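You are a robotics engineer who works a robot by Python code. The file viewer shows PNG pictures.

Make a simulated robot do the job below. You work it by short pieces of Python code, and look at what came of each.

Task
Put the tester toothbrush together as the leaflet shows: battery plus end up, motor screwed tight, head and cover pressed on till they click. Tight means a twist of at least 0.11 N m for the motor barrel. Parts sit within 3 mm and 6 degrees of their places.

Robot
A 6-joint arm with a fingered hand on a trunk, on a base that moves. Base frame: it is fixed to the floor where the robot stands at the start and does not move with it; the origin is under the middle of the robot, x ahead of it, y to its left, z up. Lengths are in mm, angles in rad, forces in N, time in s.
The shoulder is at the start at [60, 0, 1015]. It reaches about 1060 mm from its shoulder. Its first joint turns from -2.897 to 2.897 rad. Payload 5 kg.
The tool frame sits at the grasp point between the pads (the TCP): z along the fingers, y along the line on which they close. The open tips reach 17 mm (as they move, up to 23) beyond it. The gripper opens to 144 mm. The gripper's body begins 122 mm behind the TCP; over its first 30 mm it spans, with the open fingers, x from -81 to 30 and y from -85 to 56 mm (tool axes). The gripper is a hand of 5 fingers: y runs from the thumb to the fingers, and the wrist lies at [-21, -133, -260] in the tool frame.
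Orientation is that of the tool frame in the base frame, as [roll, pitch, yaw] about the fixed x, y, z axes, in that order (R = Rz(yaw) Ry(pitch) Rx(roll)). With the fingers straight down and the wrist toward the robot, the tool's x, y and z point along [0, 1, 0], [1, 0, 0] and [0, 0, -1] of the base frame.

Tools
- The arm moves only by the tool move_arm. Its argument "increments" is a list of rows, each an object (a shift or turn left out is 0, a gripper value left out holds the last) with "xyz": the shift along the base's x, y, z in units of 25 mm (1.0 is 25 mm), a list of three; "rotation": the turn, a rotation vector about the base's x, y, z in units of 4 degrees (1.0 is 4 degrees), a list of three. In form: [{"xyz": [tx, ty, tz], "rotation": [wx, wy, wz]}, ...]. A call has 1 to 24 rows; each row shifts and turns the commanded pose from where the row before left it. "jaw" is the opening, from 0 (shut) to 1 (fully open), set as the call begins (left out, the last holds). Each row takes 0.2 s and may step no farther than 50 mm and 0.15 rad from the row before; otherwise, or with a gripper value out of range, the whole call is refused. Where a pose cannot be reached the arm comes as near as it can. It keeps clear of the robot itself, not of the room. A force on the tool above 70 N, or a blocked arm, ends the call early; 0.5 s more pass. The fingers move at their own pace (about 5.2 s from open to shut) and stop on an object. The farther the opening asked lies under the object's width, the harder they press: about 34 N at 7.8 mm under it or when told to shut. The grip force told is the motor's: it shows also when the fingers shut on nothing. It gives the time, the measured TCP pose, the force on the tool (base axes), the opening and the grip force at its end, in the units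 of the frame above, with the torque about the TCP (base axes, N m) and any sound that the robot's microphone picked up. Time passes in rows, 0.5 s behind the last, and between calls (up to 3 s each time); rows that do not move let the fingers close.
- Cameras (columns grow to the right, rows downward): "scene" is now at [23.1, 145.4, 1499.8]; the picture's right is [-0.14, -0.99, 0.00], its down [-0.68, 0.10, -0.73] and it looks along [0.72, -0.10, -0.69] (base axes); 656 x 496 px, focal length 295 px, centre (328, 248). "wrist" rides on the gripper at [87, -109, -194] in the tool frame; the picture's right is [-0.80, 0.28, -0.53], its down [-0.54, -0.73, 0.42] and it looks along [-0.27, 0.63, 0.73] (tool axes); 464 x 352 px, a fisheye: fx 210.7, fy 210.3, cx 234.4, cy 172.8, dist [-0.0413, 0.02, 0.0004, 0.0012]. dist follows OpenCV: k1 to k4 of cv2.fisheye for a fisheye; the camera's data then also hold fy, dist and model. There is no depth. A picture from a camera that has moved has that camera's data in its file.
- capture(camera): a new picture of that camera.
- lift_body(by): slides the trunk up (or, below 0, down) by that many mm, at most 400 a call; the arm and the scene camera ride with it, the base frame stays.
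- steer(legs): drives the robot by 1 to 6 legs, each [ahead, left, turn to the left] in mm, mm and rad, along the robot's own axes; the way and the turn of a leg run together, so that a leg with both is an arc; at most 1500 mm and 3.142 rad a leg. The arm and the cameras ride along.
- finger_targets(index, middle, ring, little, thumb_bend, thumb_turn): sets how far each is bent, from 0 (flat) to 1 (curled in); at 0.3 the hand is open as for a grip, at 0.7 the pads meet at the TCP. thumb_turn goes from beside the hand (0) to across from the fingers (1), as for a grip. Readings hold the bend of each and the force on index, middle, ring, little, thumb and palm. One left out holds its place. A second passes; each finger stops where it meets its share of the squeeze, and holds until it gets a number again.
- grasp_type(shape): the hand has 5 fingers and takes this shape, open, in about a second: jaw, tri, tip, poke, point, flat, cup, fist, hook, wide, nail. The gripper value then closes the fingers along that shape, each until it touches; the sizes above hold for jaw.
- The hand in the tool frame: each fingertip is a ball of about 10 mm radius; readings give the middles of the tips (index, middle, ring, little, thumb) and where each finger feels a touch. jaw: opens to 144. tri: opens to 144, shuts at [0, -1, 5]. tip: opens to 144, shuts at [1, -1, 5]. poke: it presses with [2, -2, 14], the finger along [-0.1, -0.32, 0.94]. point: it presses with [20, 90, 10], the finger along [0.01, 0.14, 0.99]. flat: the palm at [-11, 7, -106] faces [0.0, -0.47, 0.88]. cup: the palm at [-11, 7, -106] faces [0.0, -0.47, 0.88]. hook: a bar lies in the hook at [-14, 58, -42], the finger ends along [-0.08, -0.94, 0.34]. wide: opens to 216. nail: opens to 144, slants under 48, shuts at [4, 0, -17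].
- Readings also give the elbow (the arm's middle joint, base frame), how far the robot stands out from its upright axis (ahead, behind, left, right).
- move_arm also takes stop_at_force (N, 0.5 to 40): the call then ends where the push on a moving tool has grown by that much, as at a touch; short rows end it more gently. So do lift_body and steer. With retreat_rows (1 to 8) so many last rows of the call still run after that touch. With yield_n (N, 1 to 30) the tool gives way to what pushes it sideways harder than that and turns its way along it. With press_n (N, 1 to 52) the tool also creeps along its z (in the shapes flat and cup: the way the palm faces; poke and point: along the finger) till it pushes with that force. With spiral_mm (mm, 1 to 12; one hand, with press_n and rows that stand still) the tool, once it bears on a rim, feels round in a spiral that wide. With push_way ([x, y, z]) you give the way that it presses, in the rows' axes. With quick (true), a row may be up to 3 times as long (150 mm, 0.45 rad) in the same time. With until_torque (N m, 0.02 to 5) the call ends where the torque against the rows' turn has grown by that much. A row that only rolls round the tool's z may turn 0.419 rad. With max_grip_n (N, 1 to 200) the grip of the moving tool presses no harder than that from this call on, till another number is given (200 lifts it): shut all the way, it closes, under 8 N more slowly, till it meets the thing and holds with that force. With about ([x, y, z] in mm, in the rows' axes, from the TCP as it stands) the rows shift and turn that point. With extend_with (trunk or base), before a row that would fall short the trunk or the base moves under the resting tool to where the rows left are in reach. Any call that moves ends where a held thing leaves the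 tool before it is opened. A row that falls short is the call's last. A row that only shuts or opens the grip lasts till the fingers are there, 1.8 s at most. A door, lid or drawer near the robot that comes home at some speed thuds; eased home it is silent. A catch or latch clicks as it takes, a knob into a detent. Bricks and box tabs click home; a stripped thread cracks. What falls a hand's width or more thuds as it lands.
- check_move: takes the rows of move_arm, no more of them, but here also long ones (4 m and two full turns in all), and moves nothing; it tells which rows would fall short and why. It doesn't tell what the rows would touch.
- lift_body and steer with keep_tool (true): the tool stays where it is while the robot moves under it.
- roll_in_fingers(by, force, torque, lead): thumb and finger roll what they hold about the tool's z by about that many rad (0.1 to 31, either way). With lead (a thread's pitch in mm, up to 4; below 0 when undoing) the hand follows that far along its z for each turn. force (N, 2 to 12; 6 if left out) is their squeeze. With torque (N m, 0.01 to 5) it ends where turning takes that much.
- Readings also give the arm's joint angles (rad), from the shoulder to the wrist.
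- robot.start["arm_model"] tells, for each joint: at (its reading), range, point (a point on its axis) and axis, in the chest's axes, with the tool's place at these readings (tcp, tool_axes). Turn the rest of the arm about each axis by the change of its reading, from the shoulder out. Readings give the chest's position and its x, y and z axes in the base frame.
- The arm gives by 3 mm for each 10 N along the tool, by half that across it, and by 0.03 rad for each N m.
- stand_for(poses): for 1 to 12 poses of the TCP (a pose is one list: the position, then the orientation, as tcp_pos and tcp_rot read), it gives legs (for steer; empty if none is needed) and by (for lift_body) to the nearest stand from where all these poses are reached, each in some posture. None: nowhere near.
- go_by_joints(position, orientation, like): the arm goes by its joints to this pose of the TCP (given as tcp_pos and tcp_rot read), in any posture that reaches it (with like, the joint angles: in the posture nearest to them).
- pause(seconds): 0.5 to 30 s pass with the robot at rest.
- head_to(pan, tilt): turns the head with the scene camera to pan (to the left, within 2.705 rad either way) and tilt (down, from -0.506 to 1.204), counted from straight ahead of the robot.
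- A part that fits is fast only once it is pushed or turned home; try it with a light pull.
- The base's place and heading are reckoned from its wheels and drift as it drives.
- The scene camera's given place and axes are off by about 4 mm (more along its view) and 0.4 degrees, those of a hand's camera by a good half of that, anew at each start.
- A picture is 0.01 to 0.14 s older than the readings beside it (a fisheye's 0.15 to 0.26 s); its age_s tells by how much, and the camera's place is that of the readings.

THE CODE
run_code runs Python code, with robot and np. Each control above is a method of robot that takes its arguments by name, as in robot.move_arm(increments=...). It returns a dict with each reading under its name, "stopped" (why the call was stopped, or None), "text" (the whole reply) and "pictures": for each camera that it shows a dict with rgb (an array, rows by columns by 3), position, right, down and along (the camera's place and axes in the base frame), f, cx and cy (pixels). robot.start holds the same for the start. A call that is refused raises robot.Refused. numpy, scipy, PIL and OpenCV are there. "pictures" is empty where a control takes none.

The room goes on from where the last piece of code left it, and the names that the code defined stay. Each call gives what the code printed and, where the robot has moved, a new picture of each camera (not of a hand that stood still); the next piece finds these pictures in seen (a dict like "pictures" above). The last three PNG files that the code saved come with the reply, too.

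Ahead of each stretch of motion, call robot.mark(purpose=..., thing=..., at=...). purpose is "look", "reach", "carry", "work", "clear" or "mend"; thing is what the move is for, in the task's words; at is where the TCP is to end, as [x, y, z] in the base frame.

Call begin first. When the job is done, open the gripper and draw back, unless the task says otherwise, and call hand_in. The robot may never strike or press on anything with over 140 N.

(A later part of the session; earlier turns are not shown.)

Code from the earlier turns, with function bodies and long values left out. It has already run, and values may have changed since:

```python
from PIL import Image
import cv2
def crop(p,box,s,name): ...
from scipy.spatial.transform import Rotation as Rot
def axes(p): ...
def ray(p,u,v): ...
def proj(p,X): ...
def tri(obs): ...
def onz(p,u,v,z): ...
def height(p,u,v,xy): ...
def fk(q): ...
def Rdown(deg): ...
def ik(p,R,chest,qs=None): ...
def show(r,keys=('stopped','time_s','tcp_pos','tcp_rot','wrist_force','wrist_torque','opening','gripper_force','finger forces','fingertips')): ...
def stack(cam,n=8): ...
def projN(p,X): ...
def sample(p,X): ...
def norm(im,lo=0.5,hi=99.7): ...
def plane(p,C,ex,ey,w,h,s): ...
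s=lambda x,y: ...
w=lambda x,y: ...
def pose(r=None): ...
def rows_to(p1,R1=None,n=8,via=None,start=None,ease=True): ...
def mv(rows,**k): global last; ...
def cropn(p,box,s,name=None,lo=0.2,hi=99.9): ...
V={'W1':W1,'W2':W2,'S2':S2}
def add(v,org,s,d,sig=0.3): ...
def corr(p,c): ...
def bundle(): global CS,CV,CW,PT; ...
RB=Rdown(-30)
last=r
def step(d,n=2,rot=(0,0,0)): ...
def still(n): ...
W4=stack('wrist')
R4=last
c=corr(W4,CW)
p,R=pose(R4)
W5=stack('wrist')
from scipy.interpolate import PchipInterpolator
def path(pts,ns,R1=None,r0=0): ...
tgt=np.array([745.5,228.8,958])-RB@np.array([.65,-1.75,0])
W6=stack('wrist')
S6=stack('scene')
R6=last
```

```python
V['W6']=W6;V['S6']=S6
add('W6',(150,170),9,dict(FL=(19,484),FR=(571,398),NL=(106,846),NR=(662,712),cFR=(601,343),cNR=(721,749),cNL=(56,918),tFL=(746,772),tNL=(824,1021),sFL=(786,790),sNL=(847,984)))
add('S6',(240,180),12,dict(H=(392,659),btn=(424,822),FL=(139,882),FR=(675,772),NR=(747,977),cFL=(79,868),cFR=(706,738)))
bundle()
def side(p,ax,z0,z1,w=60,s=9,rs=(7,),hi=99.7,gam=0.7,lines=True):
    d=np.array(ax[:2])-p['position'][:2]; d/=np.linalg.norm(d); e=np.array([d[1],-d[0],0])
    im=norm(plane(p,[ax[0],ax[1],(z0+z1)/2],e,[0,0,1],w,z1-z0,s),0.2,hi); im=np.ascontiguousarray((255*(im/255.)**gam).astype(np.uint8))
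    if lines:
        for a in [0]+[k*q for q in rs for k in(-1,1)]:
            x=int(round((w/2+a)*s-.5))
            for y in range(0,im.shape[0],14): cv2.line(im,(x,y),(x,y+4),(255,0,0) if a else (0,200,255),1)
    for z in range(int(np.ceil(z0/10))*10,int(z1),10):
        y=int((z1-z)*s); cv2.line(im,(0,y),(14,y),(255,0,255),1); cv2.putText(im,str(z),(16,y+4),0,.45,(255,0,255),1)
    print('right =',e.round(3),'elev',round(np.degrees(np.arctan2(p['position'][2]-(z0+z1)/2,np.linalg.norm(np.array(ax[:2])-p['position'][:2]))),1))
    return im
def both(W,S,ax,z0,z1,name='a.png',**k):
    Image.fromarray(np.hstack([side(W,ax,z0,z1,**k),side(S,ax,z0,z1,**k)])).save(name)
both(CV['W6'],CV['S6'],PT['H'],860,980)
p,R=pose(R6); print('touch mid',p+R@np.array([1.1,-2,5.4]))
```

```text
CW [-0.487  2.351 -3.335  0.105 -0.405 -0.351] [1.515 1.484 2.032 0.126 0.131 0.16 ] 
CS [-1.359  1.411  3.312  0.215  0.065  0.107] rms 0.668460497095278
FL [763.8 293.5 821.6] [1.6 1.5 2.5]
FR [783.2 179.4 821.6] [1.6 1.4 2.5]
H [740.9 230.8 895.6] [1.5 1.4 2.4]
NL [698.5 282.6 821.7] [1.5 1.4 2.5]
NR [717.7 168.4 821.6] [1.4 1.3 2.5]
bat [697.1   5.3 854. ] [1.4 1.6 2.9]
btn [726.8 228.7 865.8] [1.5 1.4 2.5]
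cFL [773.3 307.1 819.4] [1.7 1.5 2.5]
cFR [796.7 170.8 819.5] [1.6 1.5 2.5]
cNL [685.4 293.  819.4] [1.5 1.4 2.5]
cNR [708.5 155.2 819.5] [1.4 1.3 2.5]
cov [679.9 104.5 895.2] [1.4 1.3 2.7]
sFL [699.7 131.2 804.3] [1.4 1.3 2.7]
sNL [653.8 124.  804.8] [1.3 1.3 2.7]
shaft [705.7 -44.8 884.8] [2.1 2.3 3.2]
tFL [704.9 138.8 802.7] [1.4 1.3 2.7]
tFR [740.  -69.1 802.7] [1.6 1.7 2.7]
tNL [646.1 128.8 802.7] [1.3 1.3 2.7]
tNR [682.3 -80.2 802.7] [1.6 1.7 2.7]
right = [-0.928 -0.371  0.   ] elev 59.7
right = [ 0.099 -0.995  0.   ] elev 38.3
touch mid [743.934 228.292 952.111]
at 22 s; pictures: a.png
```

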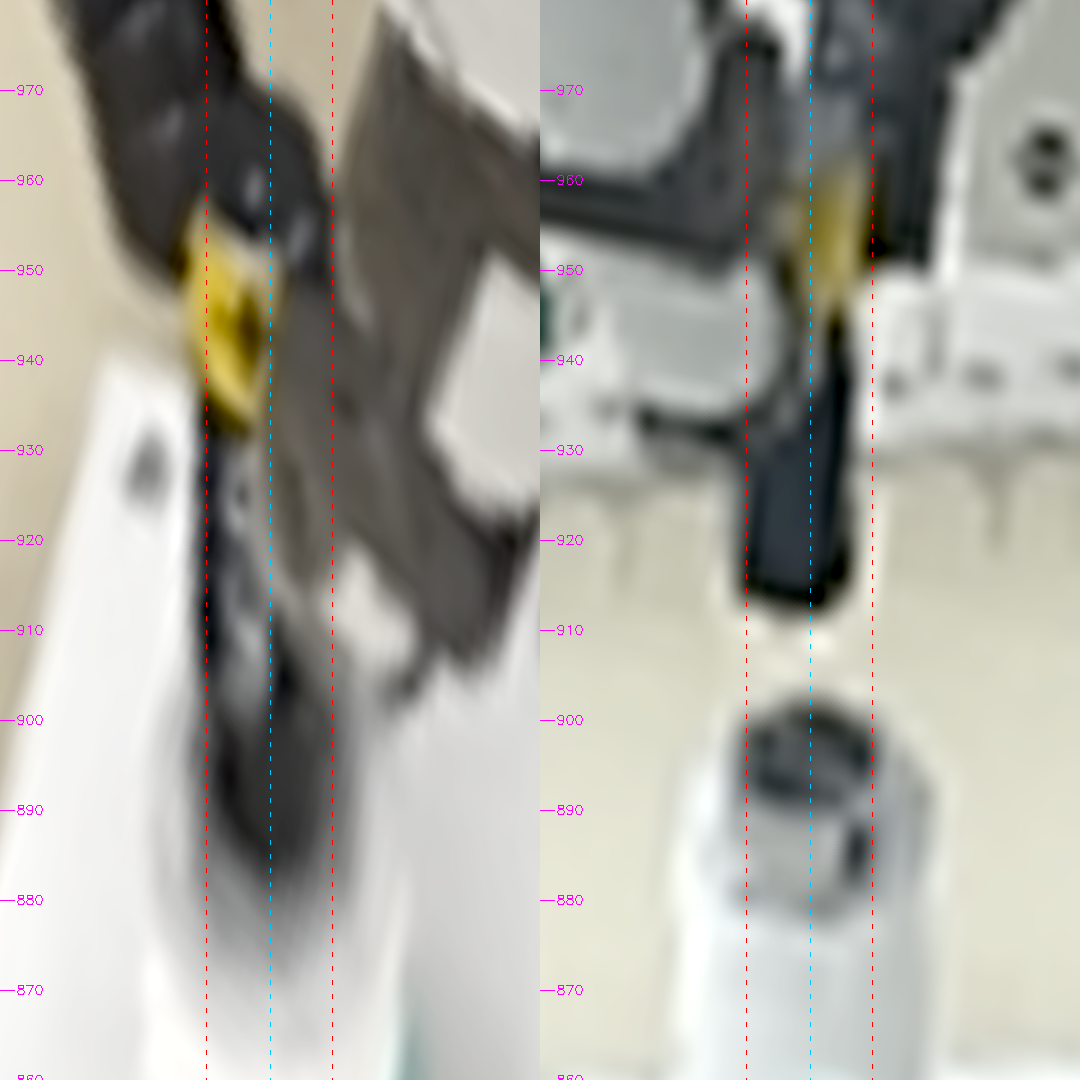

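```python
r=mv(step([-1.3,-0.2,-16],5,rot=(-1.6,-0.9,0))+still(2))
W7=stack('wrist');S7=stack('scene');R7=last
def track(p,ref,names,half=9,s=4):
    """align picture p to landmarks by matching top-down patches against ref; returns corrected camera"""
    obs=[]
    for n in names:
        X=PT[n]; T=plane(ref,X,[1,0,0],[0,1,0],2*half,2*half,s).mean(2); I=plane(p,X,[1,0,0],[0,1,0],2*half+16,2*half+16,s).mean(2)
        M=cv2.matchTemplate(I,T,cv2.TM_CCOEFF_NORMED); _,m,_,(i,j)=cv2.minMaxLoc(M)
        d=np.array([i/s-8,8-j/s,0]); 
        if m>0.8: obs.append(d)
        print(' ',n,round(m,2),d[:2],end=';')
    print()
    q=dict(p); q['position']=p['position']-np.median(obs,0); return q
LM=['FL','NL','cNL','cFL','FR','NR']
w=track(corr(W7,CW),CV['W6'],LM); s_=track(corr(S7,CS),CV['S6'],LM)
both(w,s_,PT['H'],860,970)
```

```text
stopped None
time_s 23.6
tcp_pos [744.3, 225.0, 941.8]
tcp_rot [3.119, 0.01, 1.047]
wrist_force [0.4, 0.2, -0.4]
wrist_torque [-0.05, 0.02, 0.01]
opening 8.3
gripper_force 10.0
finger forces [10.1, 0.0, 0.0, 0.0, 10.1, 0.0]
fingertips [[2.5, 12.9, 6.1], [-11.9, -3.2, -83.0], [-36.7, -5.1, -93.4], [-52.7, -8.5, -99.7], [0.1, -16.9, 4.3]]
* mean force [0.2, -0.29, -0.31]
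* touch [[2.2, 4.5, 7.1], None, None, None, [-0.3, -9.4, 3.8]]
* joints allow a turn about the tool's z of [1.222, -2.793]
  FL 0.97 [0.75 0.  ];  NL 0.99 [1.   0.25];  cNL 0.99 [1.  0.5];  cFL 0.99 [0.75 0.25];  FR 0.9 [-1.   -0.25];  NR 0.82 [-1.25  3.  ];
  FL 1.0 [-0.25  0.25];  NL 0.99 [-0.25  0.25];  cNL 1.0 [-0.25  0.25];  cFL 1.0 [-0.25  0.25];  FR 1.0 [-0.25  0.25];  NR 0.99 [0.   0.25];
right = [-0.924 -0.384  0.   ] elev 56.9
right = [ 0.1   -0.995  0.   ] elev 38.7
at 24 s; pictures: scene, wrist, a.png
```

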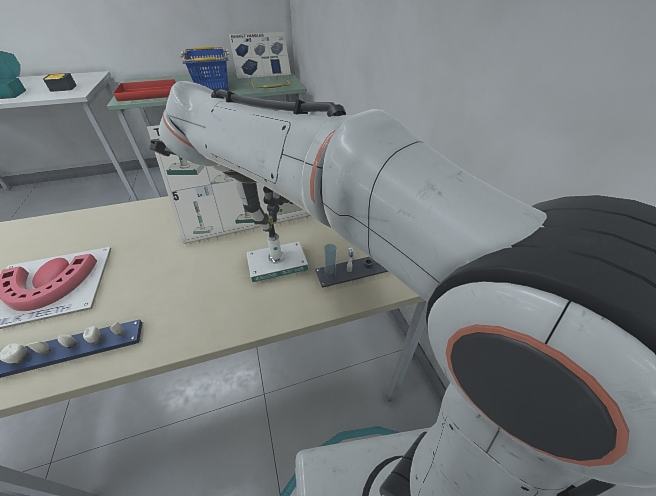

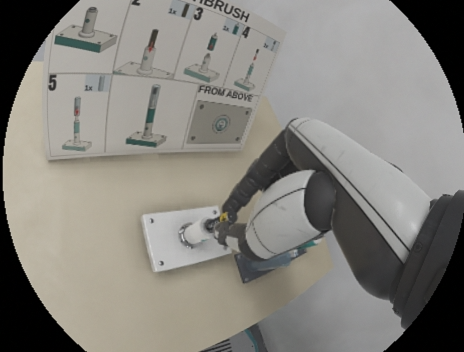

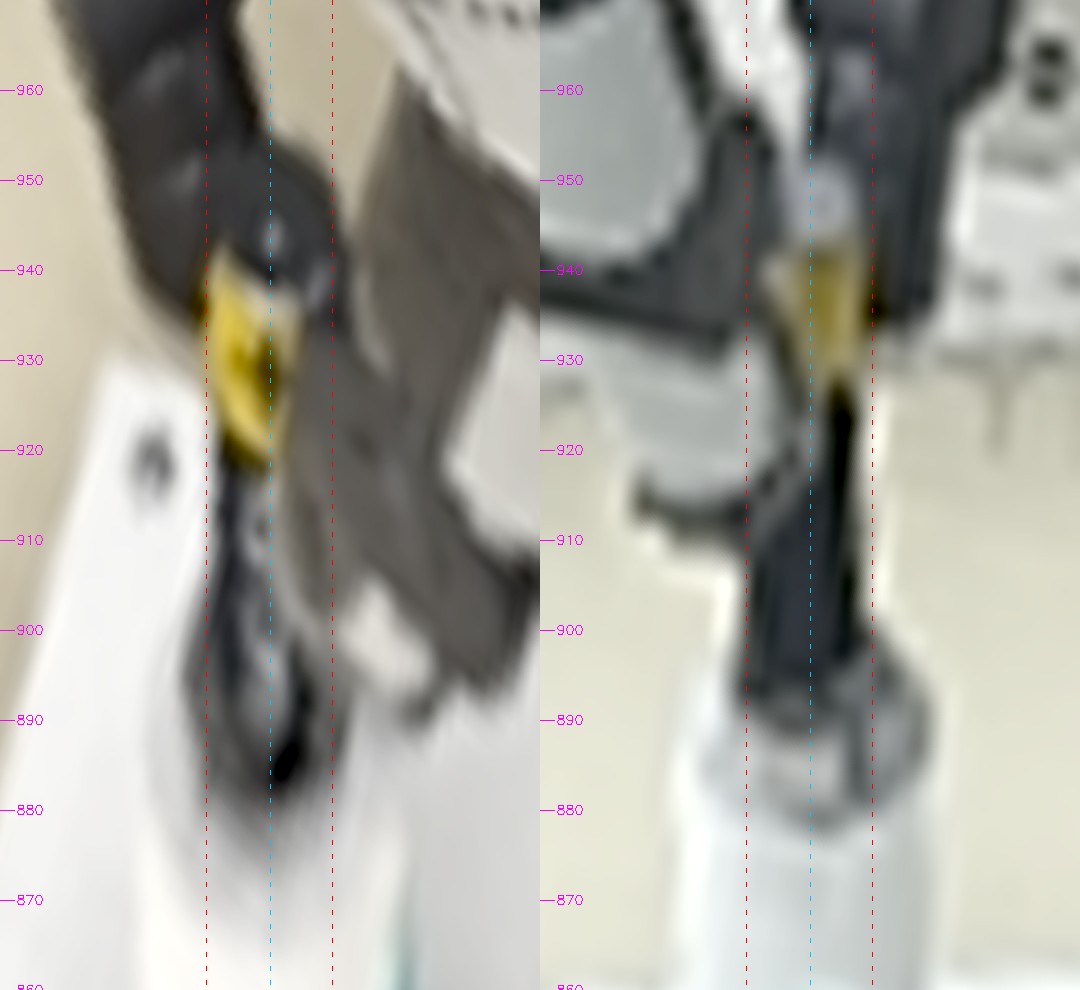

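```python
robot.mark(purpose='carry',thing='battery',at=[745,224.5,907])
r=mv(step([0.9,-0.5,-2],2)+step([0,0,-8],4)+step([0,0,-25],6),stop_at_force=3)
W8=stack('wrist',4);S8=stack('scene',4)
w=track(corr(W8,CW),CV['W6'],LM[:4]); s_=track(corr(S8,CS),CV['S6'],LM)
both(w,s_,PT['H'],850,950)
```

```text
stopped stopped in row 12: the force on the tool changed by as much as was asked; the commanded pose now lies on the row's line, as far along as the tool got
time_s 26.9
tcp_pos [744.5, 225.6, 908.0]
tcp_rot [3.117, 0.01, 1.047]
wrist_force [-0.1, -3.0, 0.5]
wrist_torque [-0.02, -0.04, 0.02]
opening 8.1
gripper_force 9.8
finger forces [11.1, 0.0, 0.0, 0.0, 8.9, 0.0]
fingertips [[2.5, 12.9, 6.1], [-11.9, -3.2, -83.0], [-36.7, -5.1, -93.4], [-52.7, -8.5, -99.7], [1.6, -17.0, 3.6]]
* touch [[2.2, 6.4, 7.5], None, None, None, [-0.3, -8.5, 4.5]]
* joints allow a turn about the tool's z of [1.396, -2.793]
* stopped in row 12 the force on the tool changed by as much as was asked; the commanded pose now lies on the row's line, as far along as the tool got
  FL 0.98 [2. 0.];  NL 0.99 [2.   0.25];  cNL 0.99 [2.  0.5];  cFL 0.99 [1.75 0.75];
  FL 0.99 [-0.25  0.25];  NL 0.99 [-0.25  0.25];  cNL 1.0 [-0.25  0.  ];  cFL 0.99 [-0.25  0.25];  FR 0.96 [-0.25  0.  ];  NR 0.99 [0.   0.25];
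right = [-0.923 -0.384  0.   ] elev 54.6
right = [ 0.1   -0.995  0.   ] elev 39.6
at 27 s; pictures: scene, wrist, a.png
```

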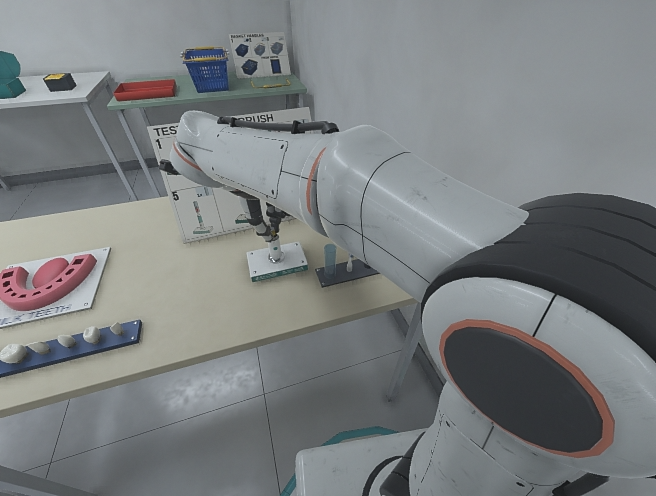

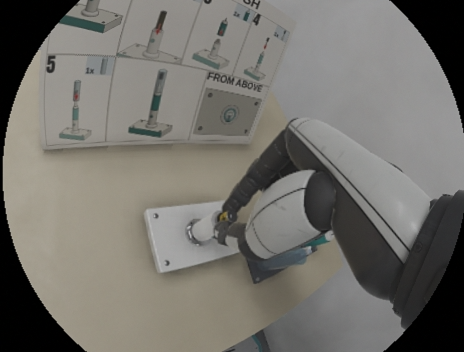

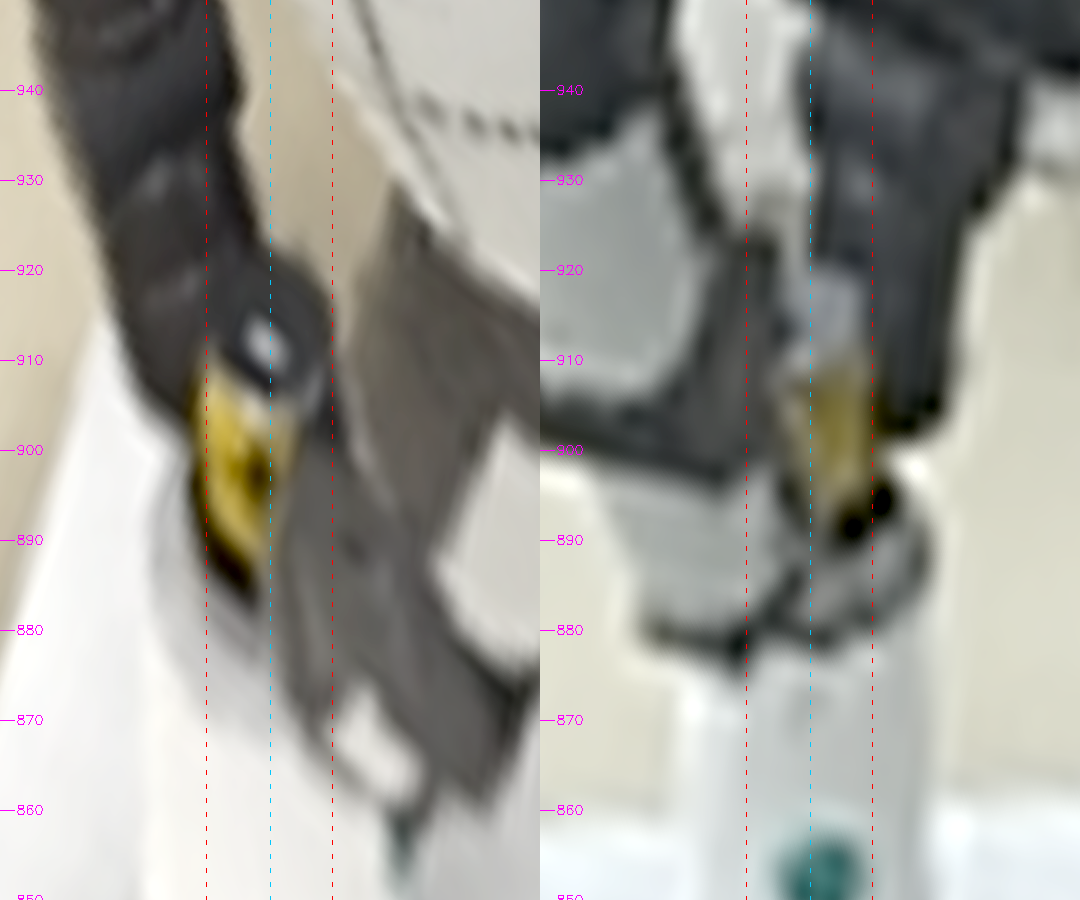

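```python
R8=last
robot.mark(purpose='clear',thing='battery',at=[744.5,225,918])
r=mv(still(2)+step([0,0,10],3),jaw=50/144)
W9=stack('wrist',6);S9=stack('scene',6);R9=last
w=track(corr(W9,CW),CV['W6'],LM[:4]); s_=track(corr(S9,CS),CV['S6'],LM)
both(w,s_,PT['H'],850,950)
cropn(W9,(135,185,285,290),8,'b.png');cropn(W8,(40,0,300,155),5,'c.png');
```

```text
stopped None
time_s 29.5
tcp_pos [744.8, 225.9, 918.3]
tcp_rot [3.117, 0.01, 1.047]
wrist_force [0.2, 0.0, -0.9]
wrist_torque [-0.01, -0.02, -0.01]
opening 51.0
gripper_force 0.1
finger forces [0.0, 0.1, 0.0, 0.1, 0.0, 0.1]
fingertips [[-0.2, 34.9, 5.9], [-11.6, -4.7, -67.6], [-36.1, -10.4, -79.3], [-52.0, -11.7, -87.3], [-0.1, -35.1, 3.4]]
* joints allow a turn about the tool's z of [1.396, -2.793]
  FL 0.98 [ 1.75 -0.25];  NL 0.99 [ 1.5  -0.25];  cNL 0.99 [1.5  0.25];  cFL 0.99 [ 1.75 -0.25];
  FL 1.0 [0.   0.25];  NL 1.0 [0.   0.25];  cNL 1.0 [0.   0.25];  cFL 1.0 [-0.25  0.25];  FR 1.0 [0.   0.25];  NR 0.99 [0.   0.25];
right = [-0.924 -0.383  0.   ] elev 55.5
right = [ 0.1   -0.995  0.   ] elev 39.6
at 29 s; pictures: scene, wrist, a.png, b.png, c.png
```

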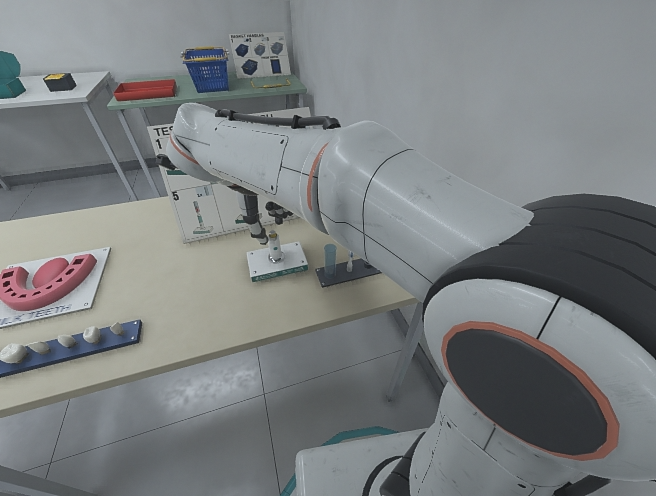

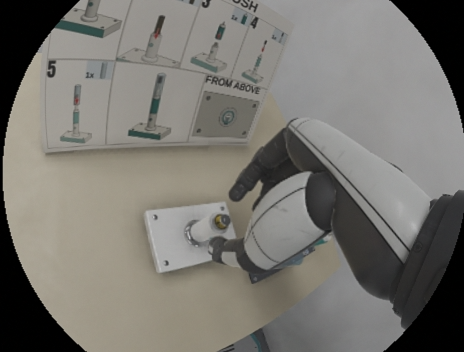

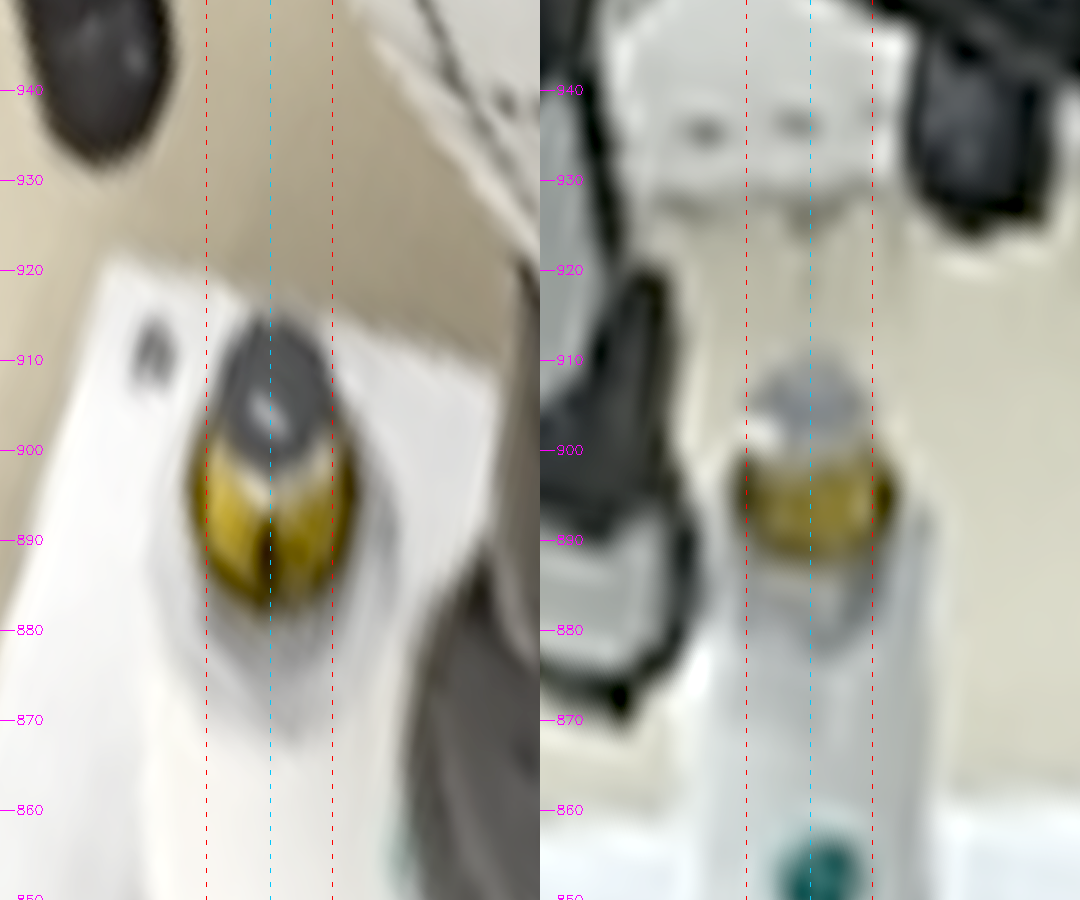

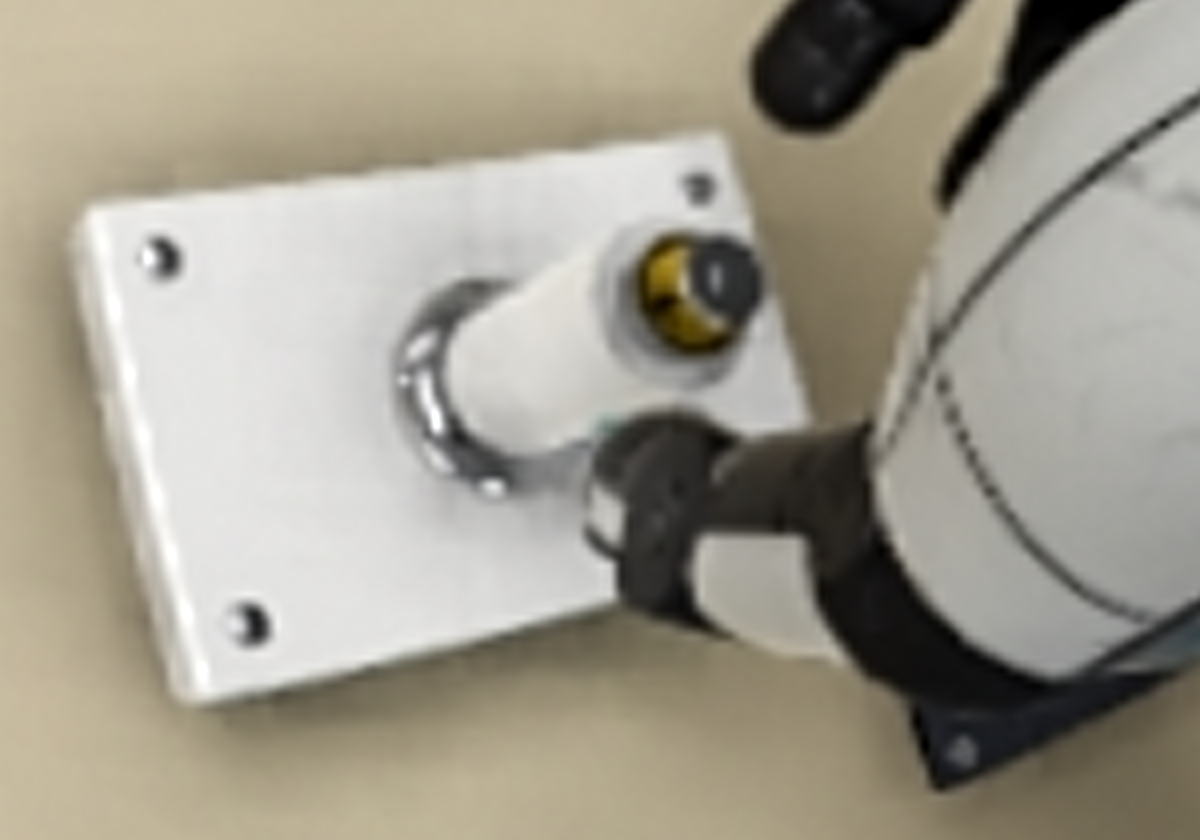

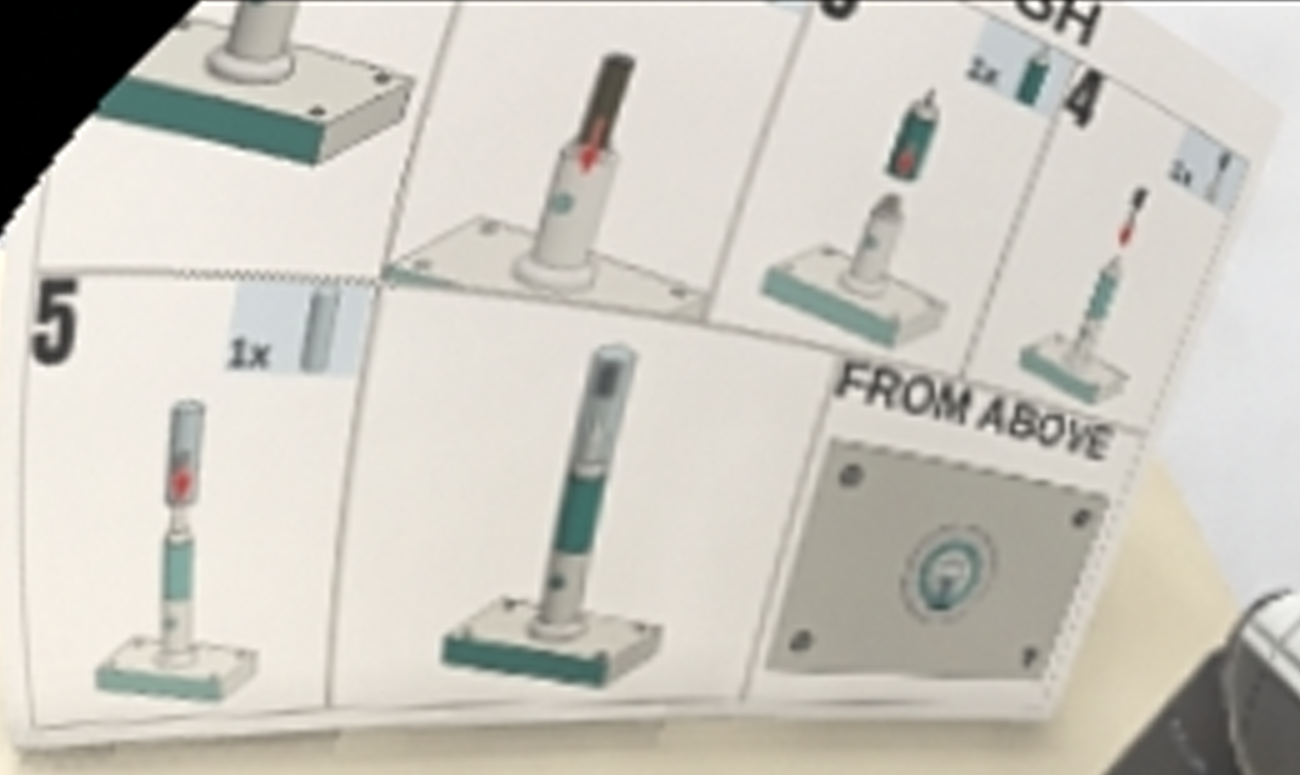

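```python
M=PT['shaft']
Image.fromarray(np.hstack([side(CV[v],M,780,900,w=44,s=8,rs=(13,)) for v in('W1','W2','S2')])).save('a.png')
Hd=(PT['bat']+PT['cov'])/2
Image.fromarray(np.hstack([side(CV[v],Hd,780,900,w=44,s=8,rs=(6,)) for v in('W2','W3','S2')])).save('b.png')
Image.fromarray(np.hstack([side(CV[v],PT['bat'],780,900,w=44,s=8,rs=(7,)) for v in('W1','W2','W3','S2')])).save('c.png')
print(M,Hd,PT['bat'])
```

```text
right = [-0.933 -0.359  0.   ] elev 38.3
right = [-0.946 -0.323  0.   ] elev 53.8
right = [-0.404 -0.915  0.   ] elev 42.7
right = [-0.874 -0.486  0.   ] elev 70.7
right = [-0.89  -0.455  0.   ] elev 66.8
right = [-0.243 -0.97   0.   ] elev 45.4
right = [-0.923 -0.385  0.   ] elev 42.1
right = [-0.926 -0.378  0.   ] elev 61.7
right = [-0.935 -0.355  0.   ] elev 56.2
right = [-0.328 -0.945  0.   ] elev 44.1
[705.7   -44.844 884.817] [688.522  54.873 874.636] [697.129   5.251 854.036]
at 29 s; pictures: a.png, b.png, c.png
```

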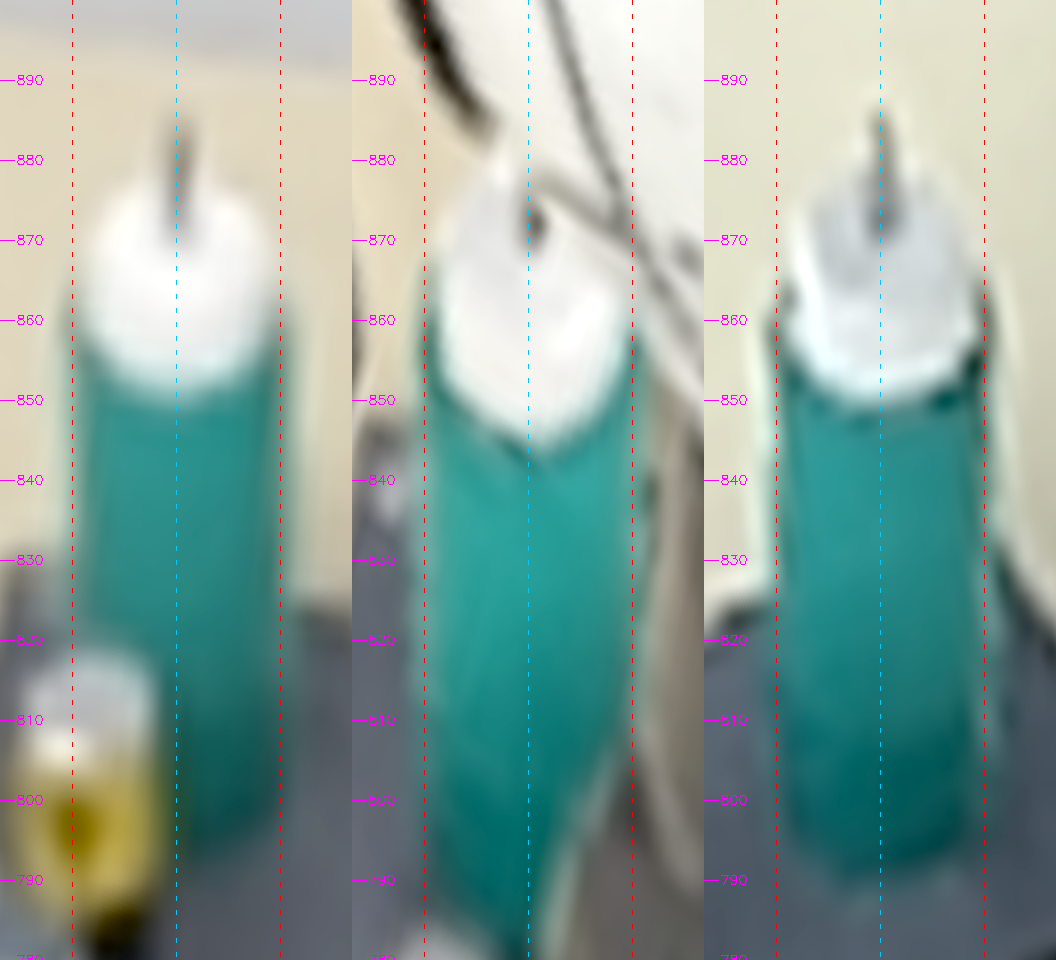

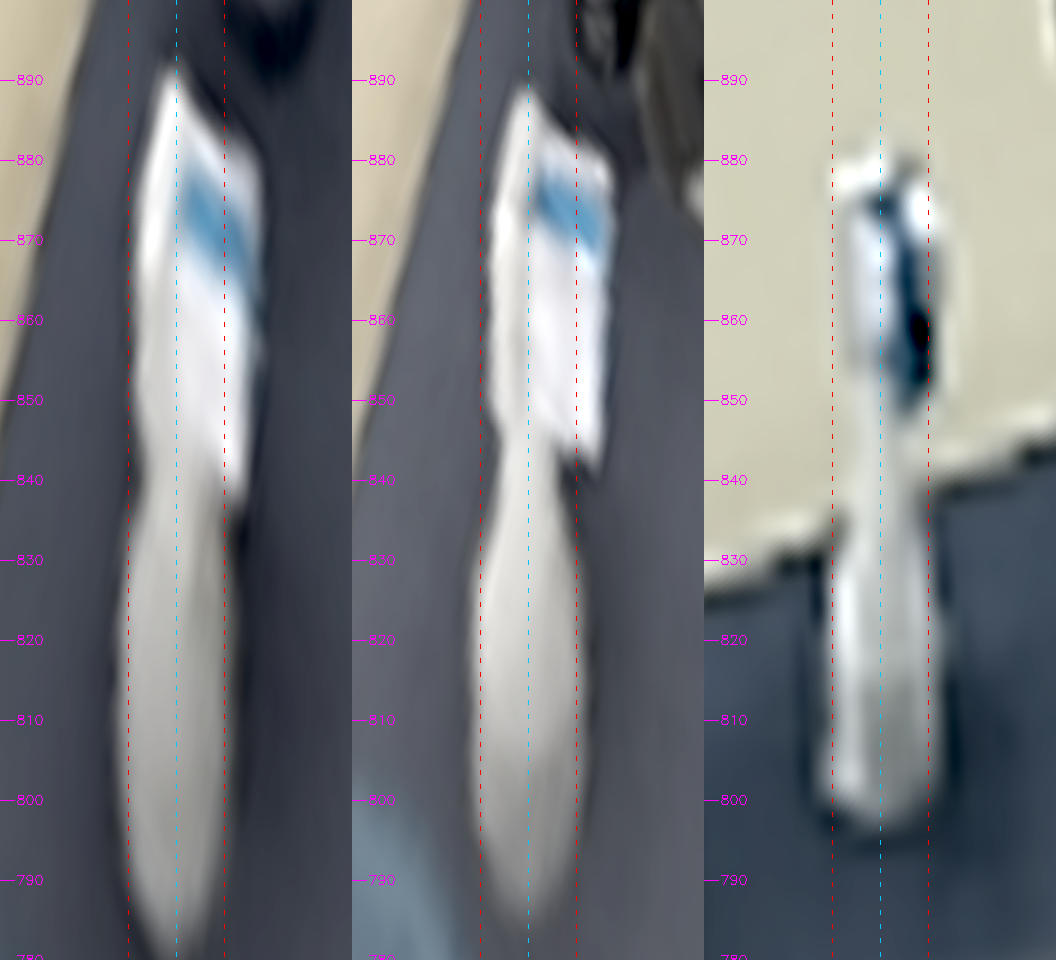

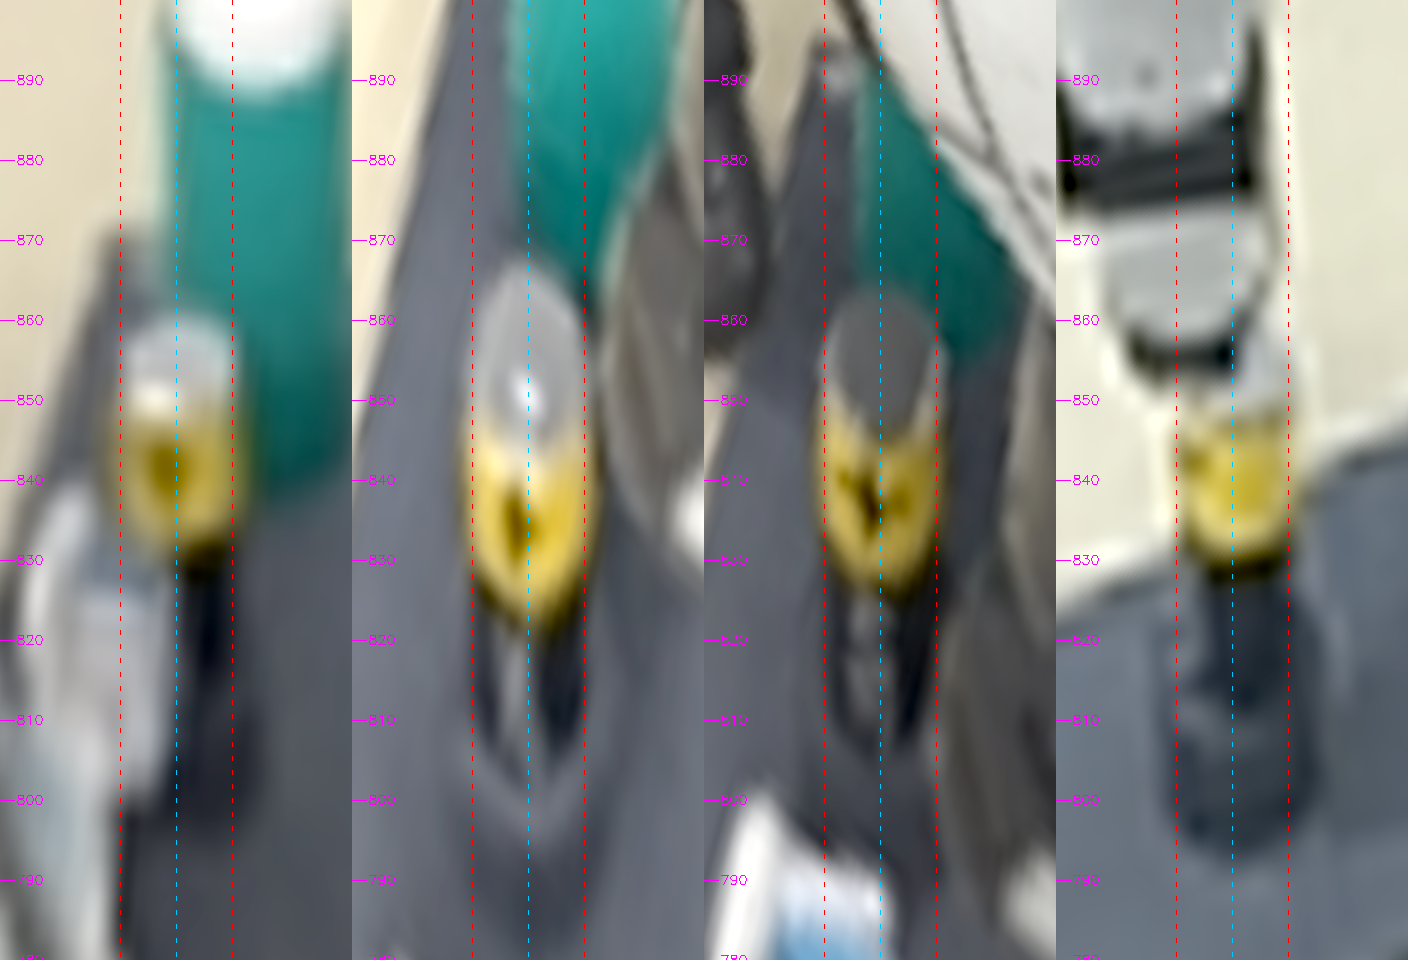

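```python
tgt=np.array([707.5,-47.8,851])-RB@np.array([.3,-1.2,0])
robot.mark(purpose='reach',thing='motor',at=tgt.tolist())
rows=path([[742,205,945],[722,70,945],[tgt[0]+.5,tgt[1]+4,912],[tgt[0],tgt[1],885],tgt],[3,4,5,3,5],RB)
r=mv(rows+still(2))
W10=stack('wrist',6);S10=stack('scene',4);R10=last
p,R=pose(); ax=p+R@np.array([.3,-1.2,5])
both(corr(W10,CW),corr(S10,CS),ax,780,900,rs=(13,))
cropn(W10,(170,160,290,270),9,'b.png');
```

```text
stopped None
time_s 33.9
tcp_pos [707.8, -48.7, 850.9]
tcp_rot [3.137, 0.0, 1.049]
wrist_force [0.3, 0.6, 1.1]
wrist_torque [0.01, 0.0, 0.01]
opening 51.0
gripper_force 0.1
finger forces [0.0, 0.1, 0.0, 0.0, 0.0, 0.1]
fingertips [[-0.2, 34.9, 5.9], [-11.6, -4.7, -67.6], [-36.1, -10.4, -79.3], [-52.0, -11.7, -87.3], [-0.1, -35.1, 3.4]]
* mean force [0.1, 0.24, -0.07]
* joints allow a turn about the tool's z of [3.491, -0.175]
right = [-0.928 -0.373  0.   ] elev 55.4
right = [-0.407 -0.913  0.   ] elev 42.6
at 34 s; pictures: scene, wrist, a.png, b.png
```

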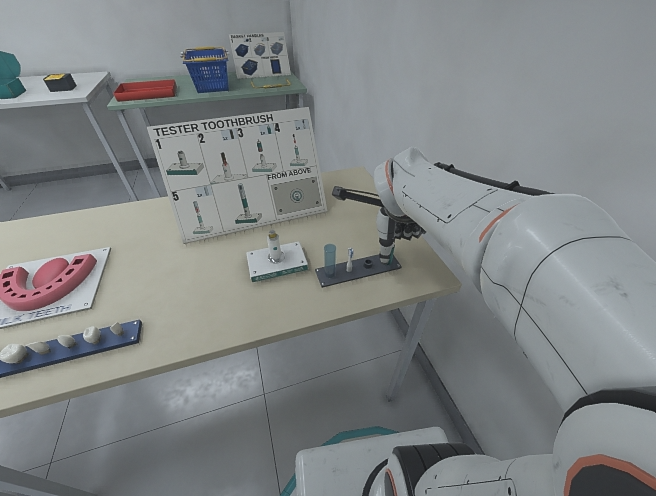

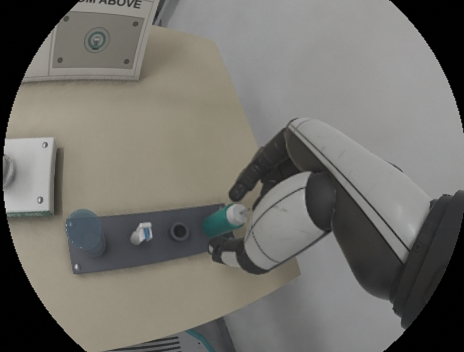

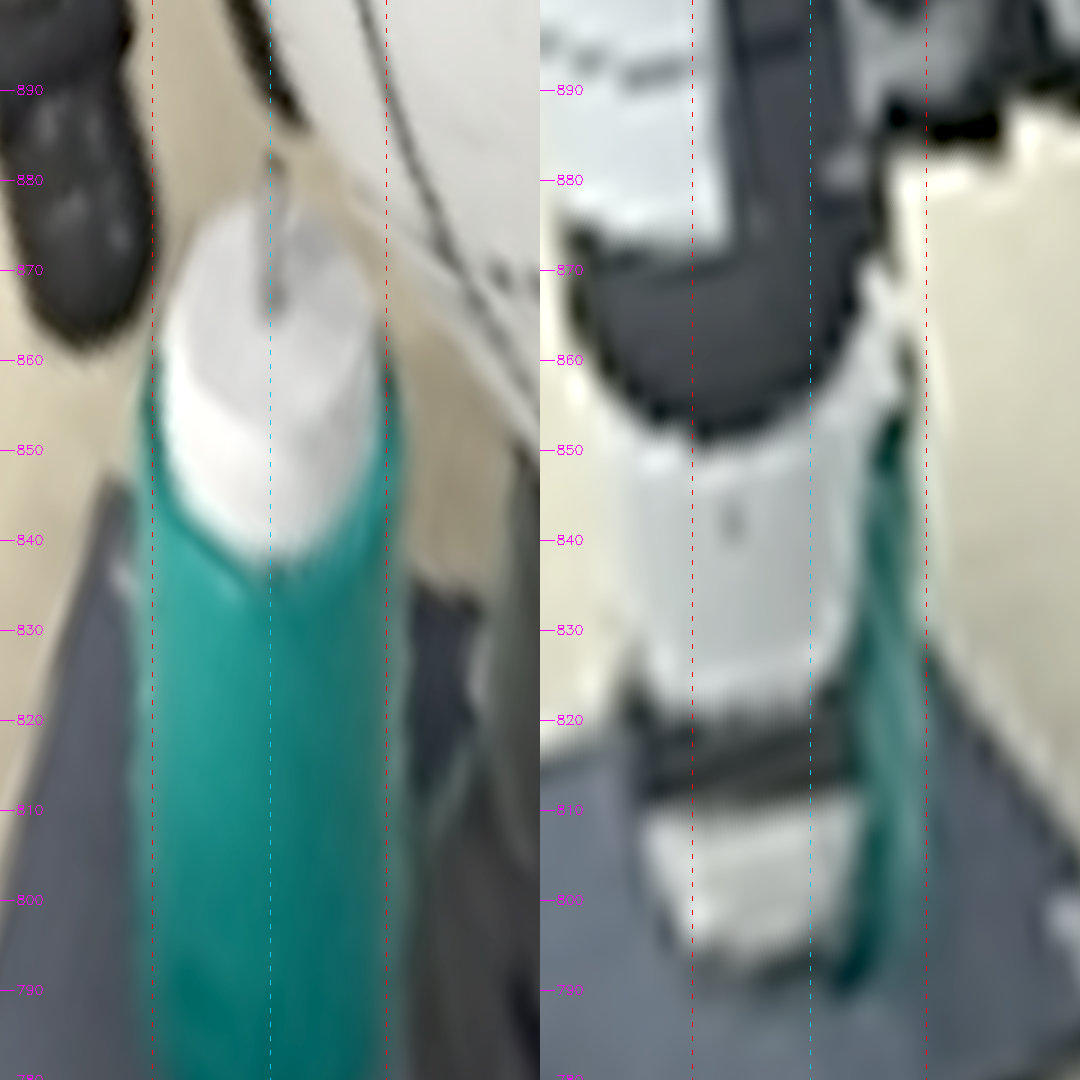

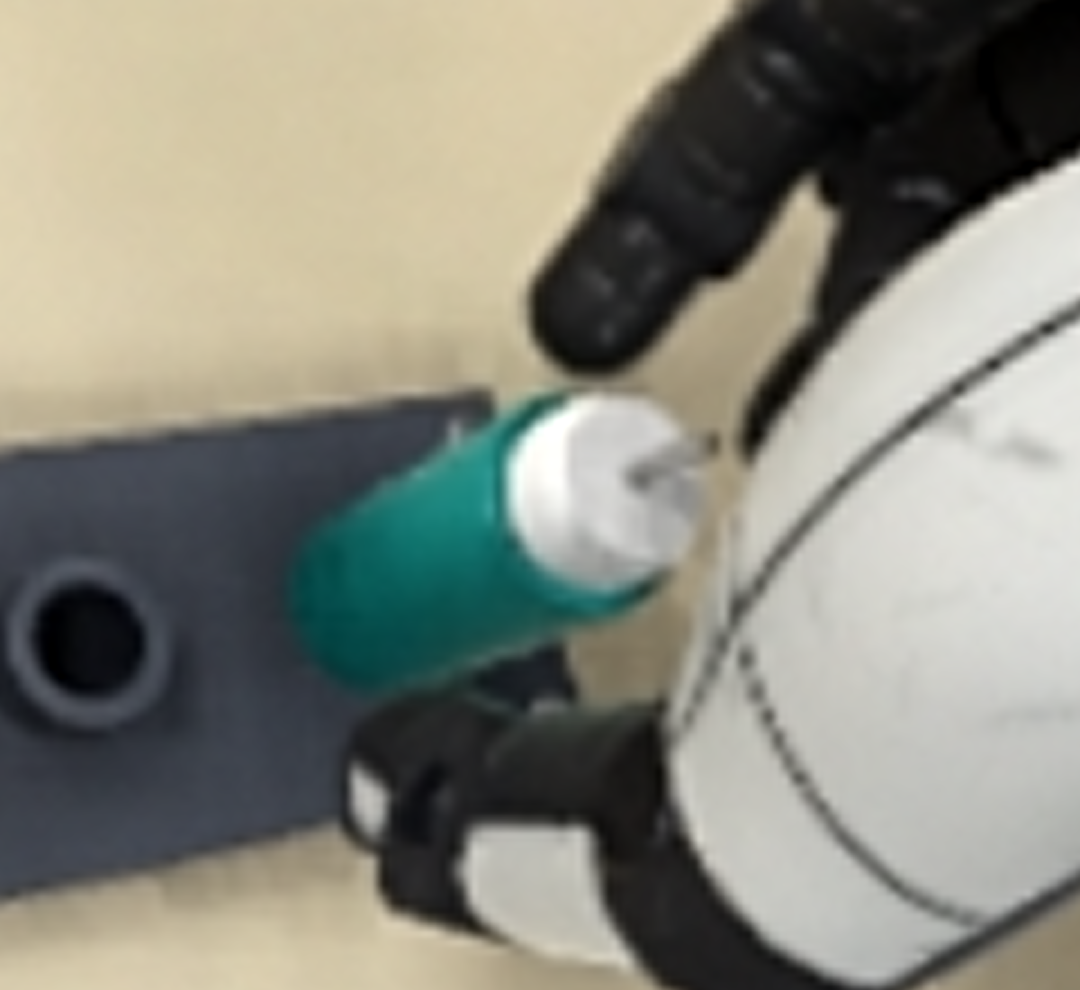

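```python
r=mv(still(4),jaw=0,max_grip_n=14)
W11=stack('wrist',6);R11=last
p,R=pose(); ax=p+R@np.array([.3,-1.2,5])
Image.fromarray(side(corr(W11,CW),ax,780,900,rs=(13,))).save('a.png')
```

```text
stopped None
time_s 36.5
tcp_pos [707.6, -48.6, 850.9]
tcp_rot [3.139, 0.0, 1.049]
wrist_force [-1.6, 1.1, -0.7]
wrist_torque [0.01, 0.04, -0.03]
opening 24.3
gripper_force 13.7
finger forces [12.1, 0.1, 0.1, 0.1, 12.8, 0.0]
fingertips [[0.8, 20.5, 4.9], [-12.4, -4.6, -81.8], [-35.2, -7.6, -92.1], [-51.9, -8.4, -99.8], [-0.3, -22.8, 4.3]]
* mean force [-0.35, -0.05, -0.1]
* touch [[1.3, 13.6, 4.8], None, None, None, [-1.4, -13.6, 4.3]]
* joints allow a turn about the tool's z of [3.491, -0.175]
right = [-0.928 -0.372  0.   ] elev 55.4
at 37 s; pictures: scene, wrist, a.png
```

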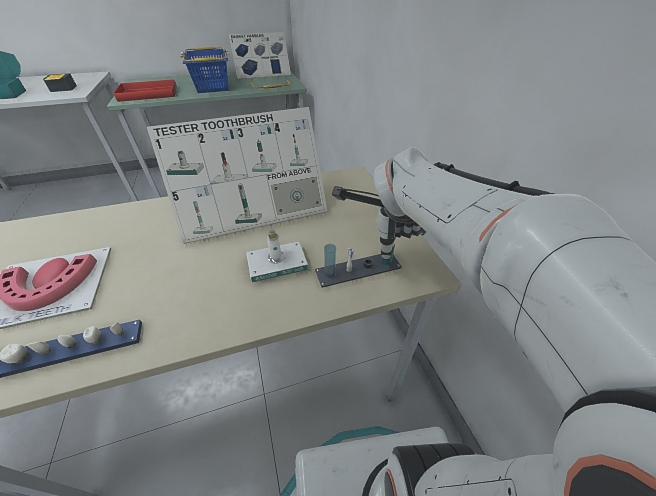

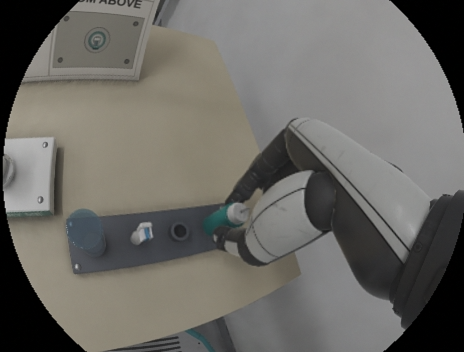

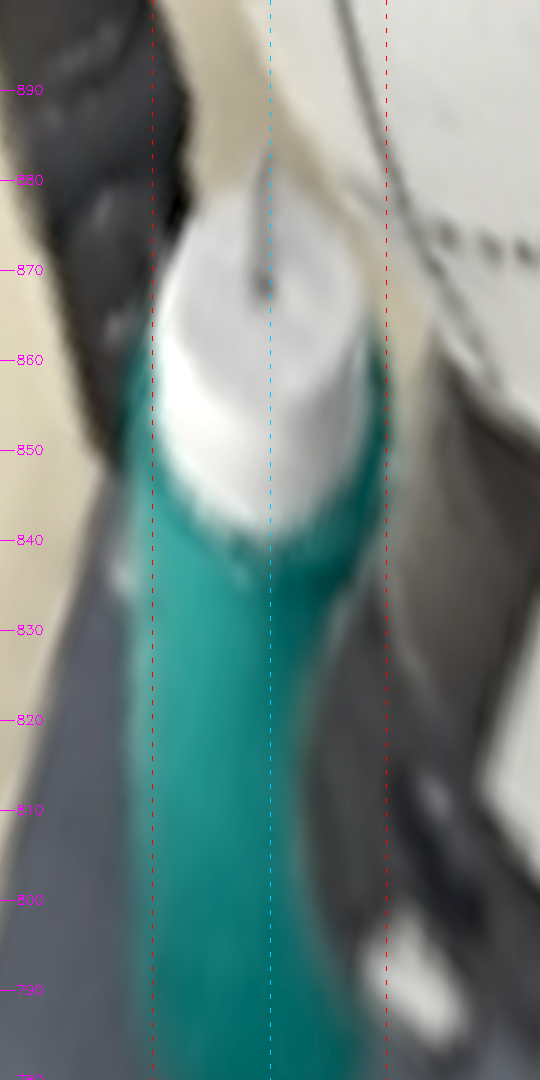

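```python
robot.mark(purpose='carry',thing='motor',at=[743.3,227.5,938])
r=mv(path([[707.6,-48.6,885],[712,-25,948],[727,100,975],[743.3,228,963]],[6,4,5,7],RB,r0=6)+still(2))
def look(z0,z1,rs,name='a.png',lm=None,n=6,**k):
    global w,s_
    W=stack('wrist',n);S=stack('scene',n)
    w=track(corr(W,CW),CV['W6'],lm or LM[:4]); s_=track(corr(S,CS),CV['S6'],LM)
    both(w,s_,PT['H'],z0,z1,rs=rs,name=name,**k); return w,s_,last
L12=look(860,1000,(14,),s=8)
cropn(w,(135,170,285,290),8,'b.png');
```

```text
stopped None
time_s 41.4
tcp_pos [742.7, 228.8, 962.8]
tcp_rot [-3.14, 0.002, 1.047]
wrist_force [-0.3, 0.7, -0.4]
wrist_torque [0.0, -0.02, -0.03]
opening 24.3
gripper_force 14.0
finger forces [12.4, 0.1, 0.0, 0.1, 12.5, 0.1]
fingertips [[0.2, 20.9, 4.4], [-12.1, -3.3, -83.2], [-35.8, -6.0, -92.6], [-53.0, -8.0, -100.5], [0.2, -22.3, 4.1]]
* mean force [0.21, 0.03, -0.49]
* touch [[0.8, 13.6, 5.5], None, None, None, [-0.9, -13.8, 4.1]]
* joints allow a turn about the tool's z of [1.222, -2.793]
  FL 0.98 [0.75 0.25];  NL 0.99 [0.75 0.25];  cNL 0.99 [1.   0.75];  cFL 0.99 [1. 0.];
  FL 1.0 [-0.25  0.25];  NL 0.99 [-0.25  0.25];  cNL 1.0 [-0.25  0.25];  cFL 1.0 [-0.25  0.25];  FR 1.0 [-0.25  0.25];  NR 1.0 [0.   0.25];
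right = [-0.927 -0.374  0.   ] elev 58.4
right = [ 0.1   -0.995  0.   ] elev 37.7
at 41 s; pictures: scene, wrist, a.png, b.png
```

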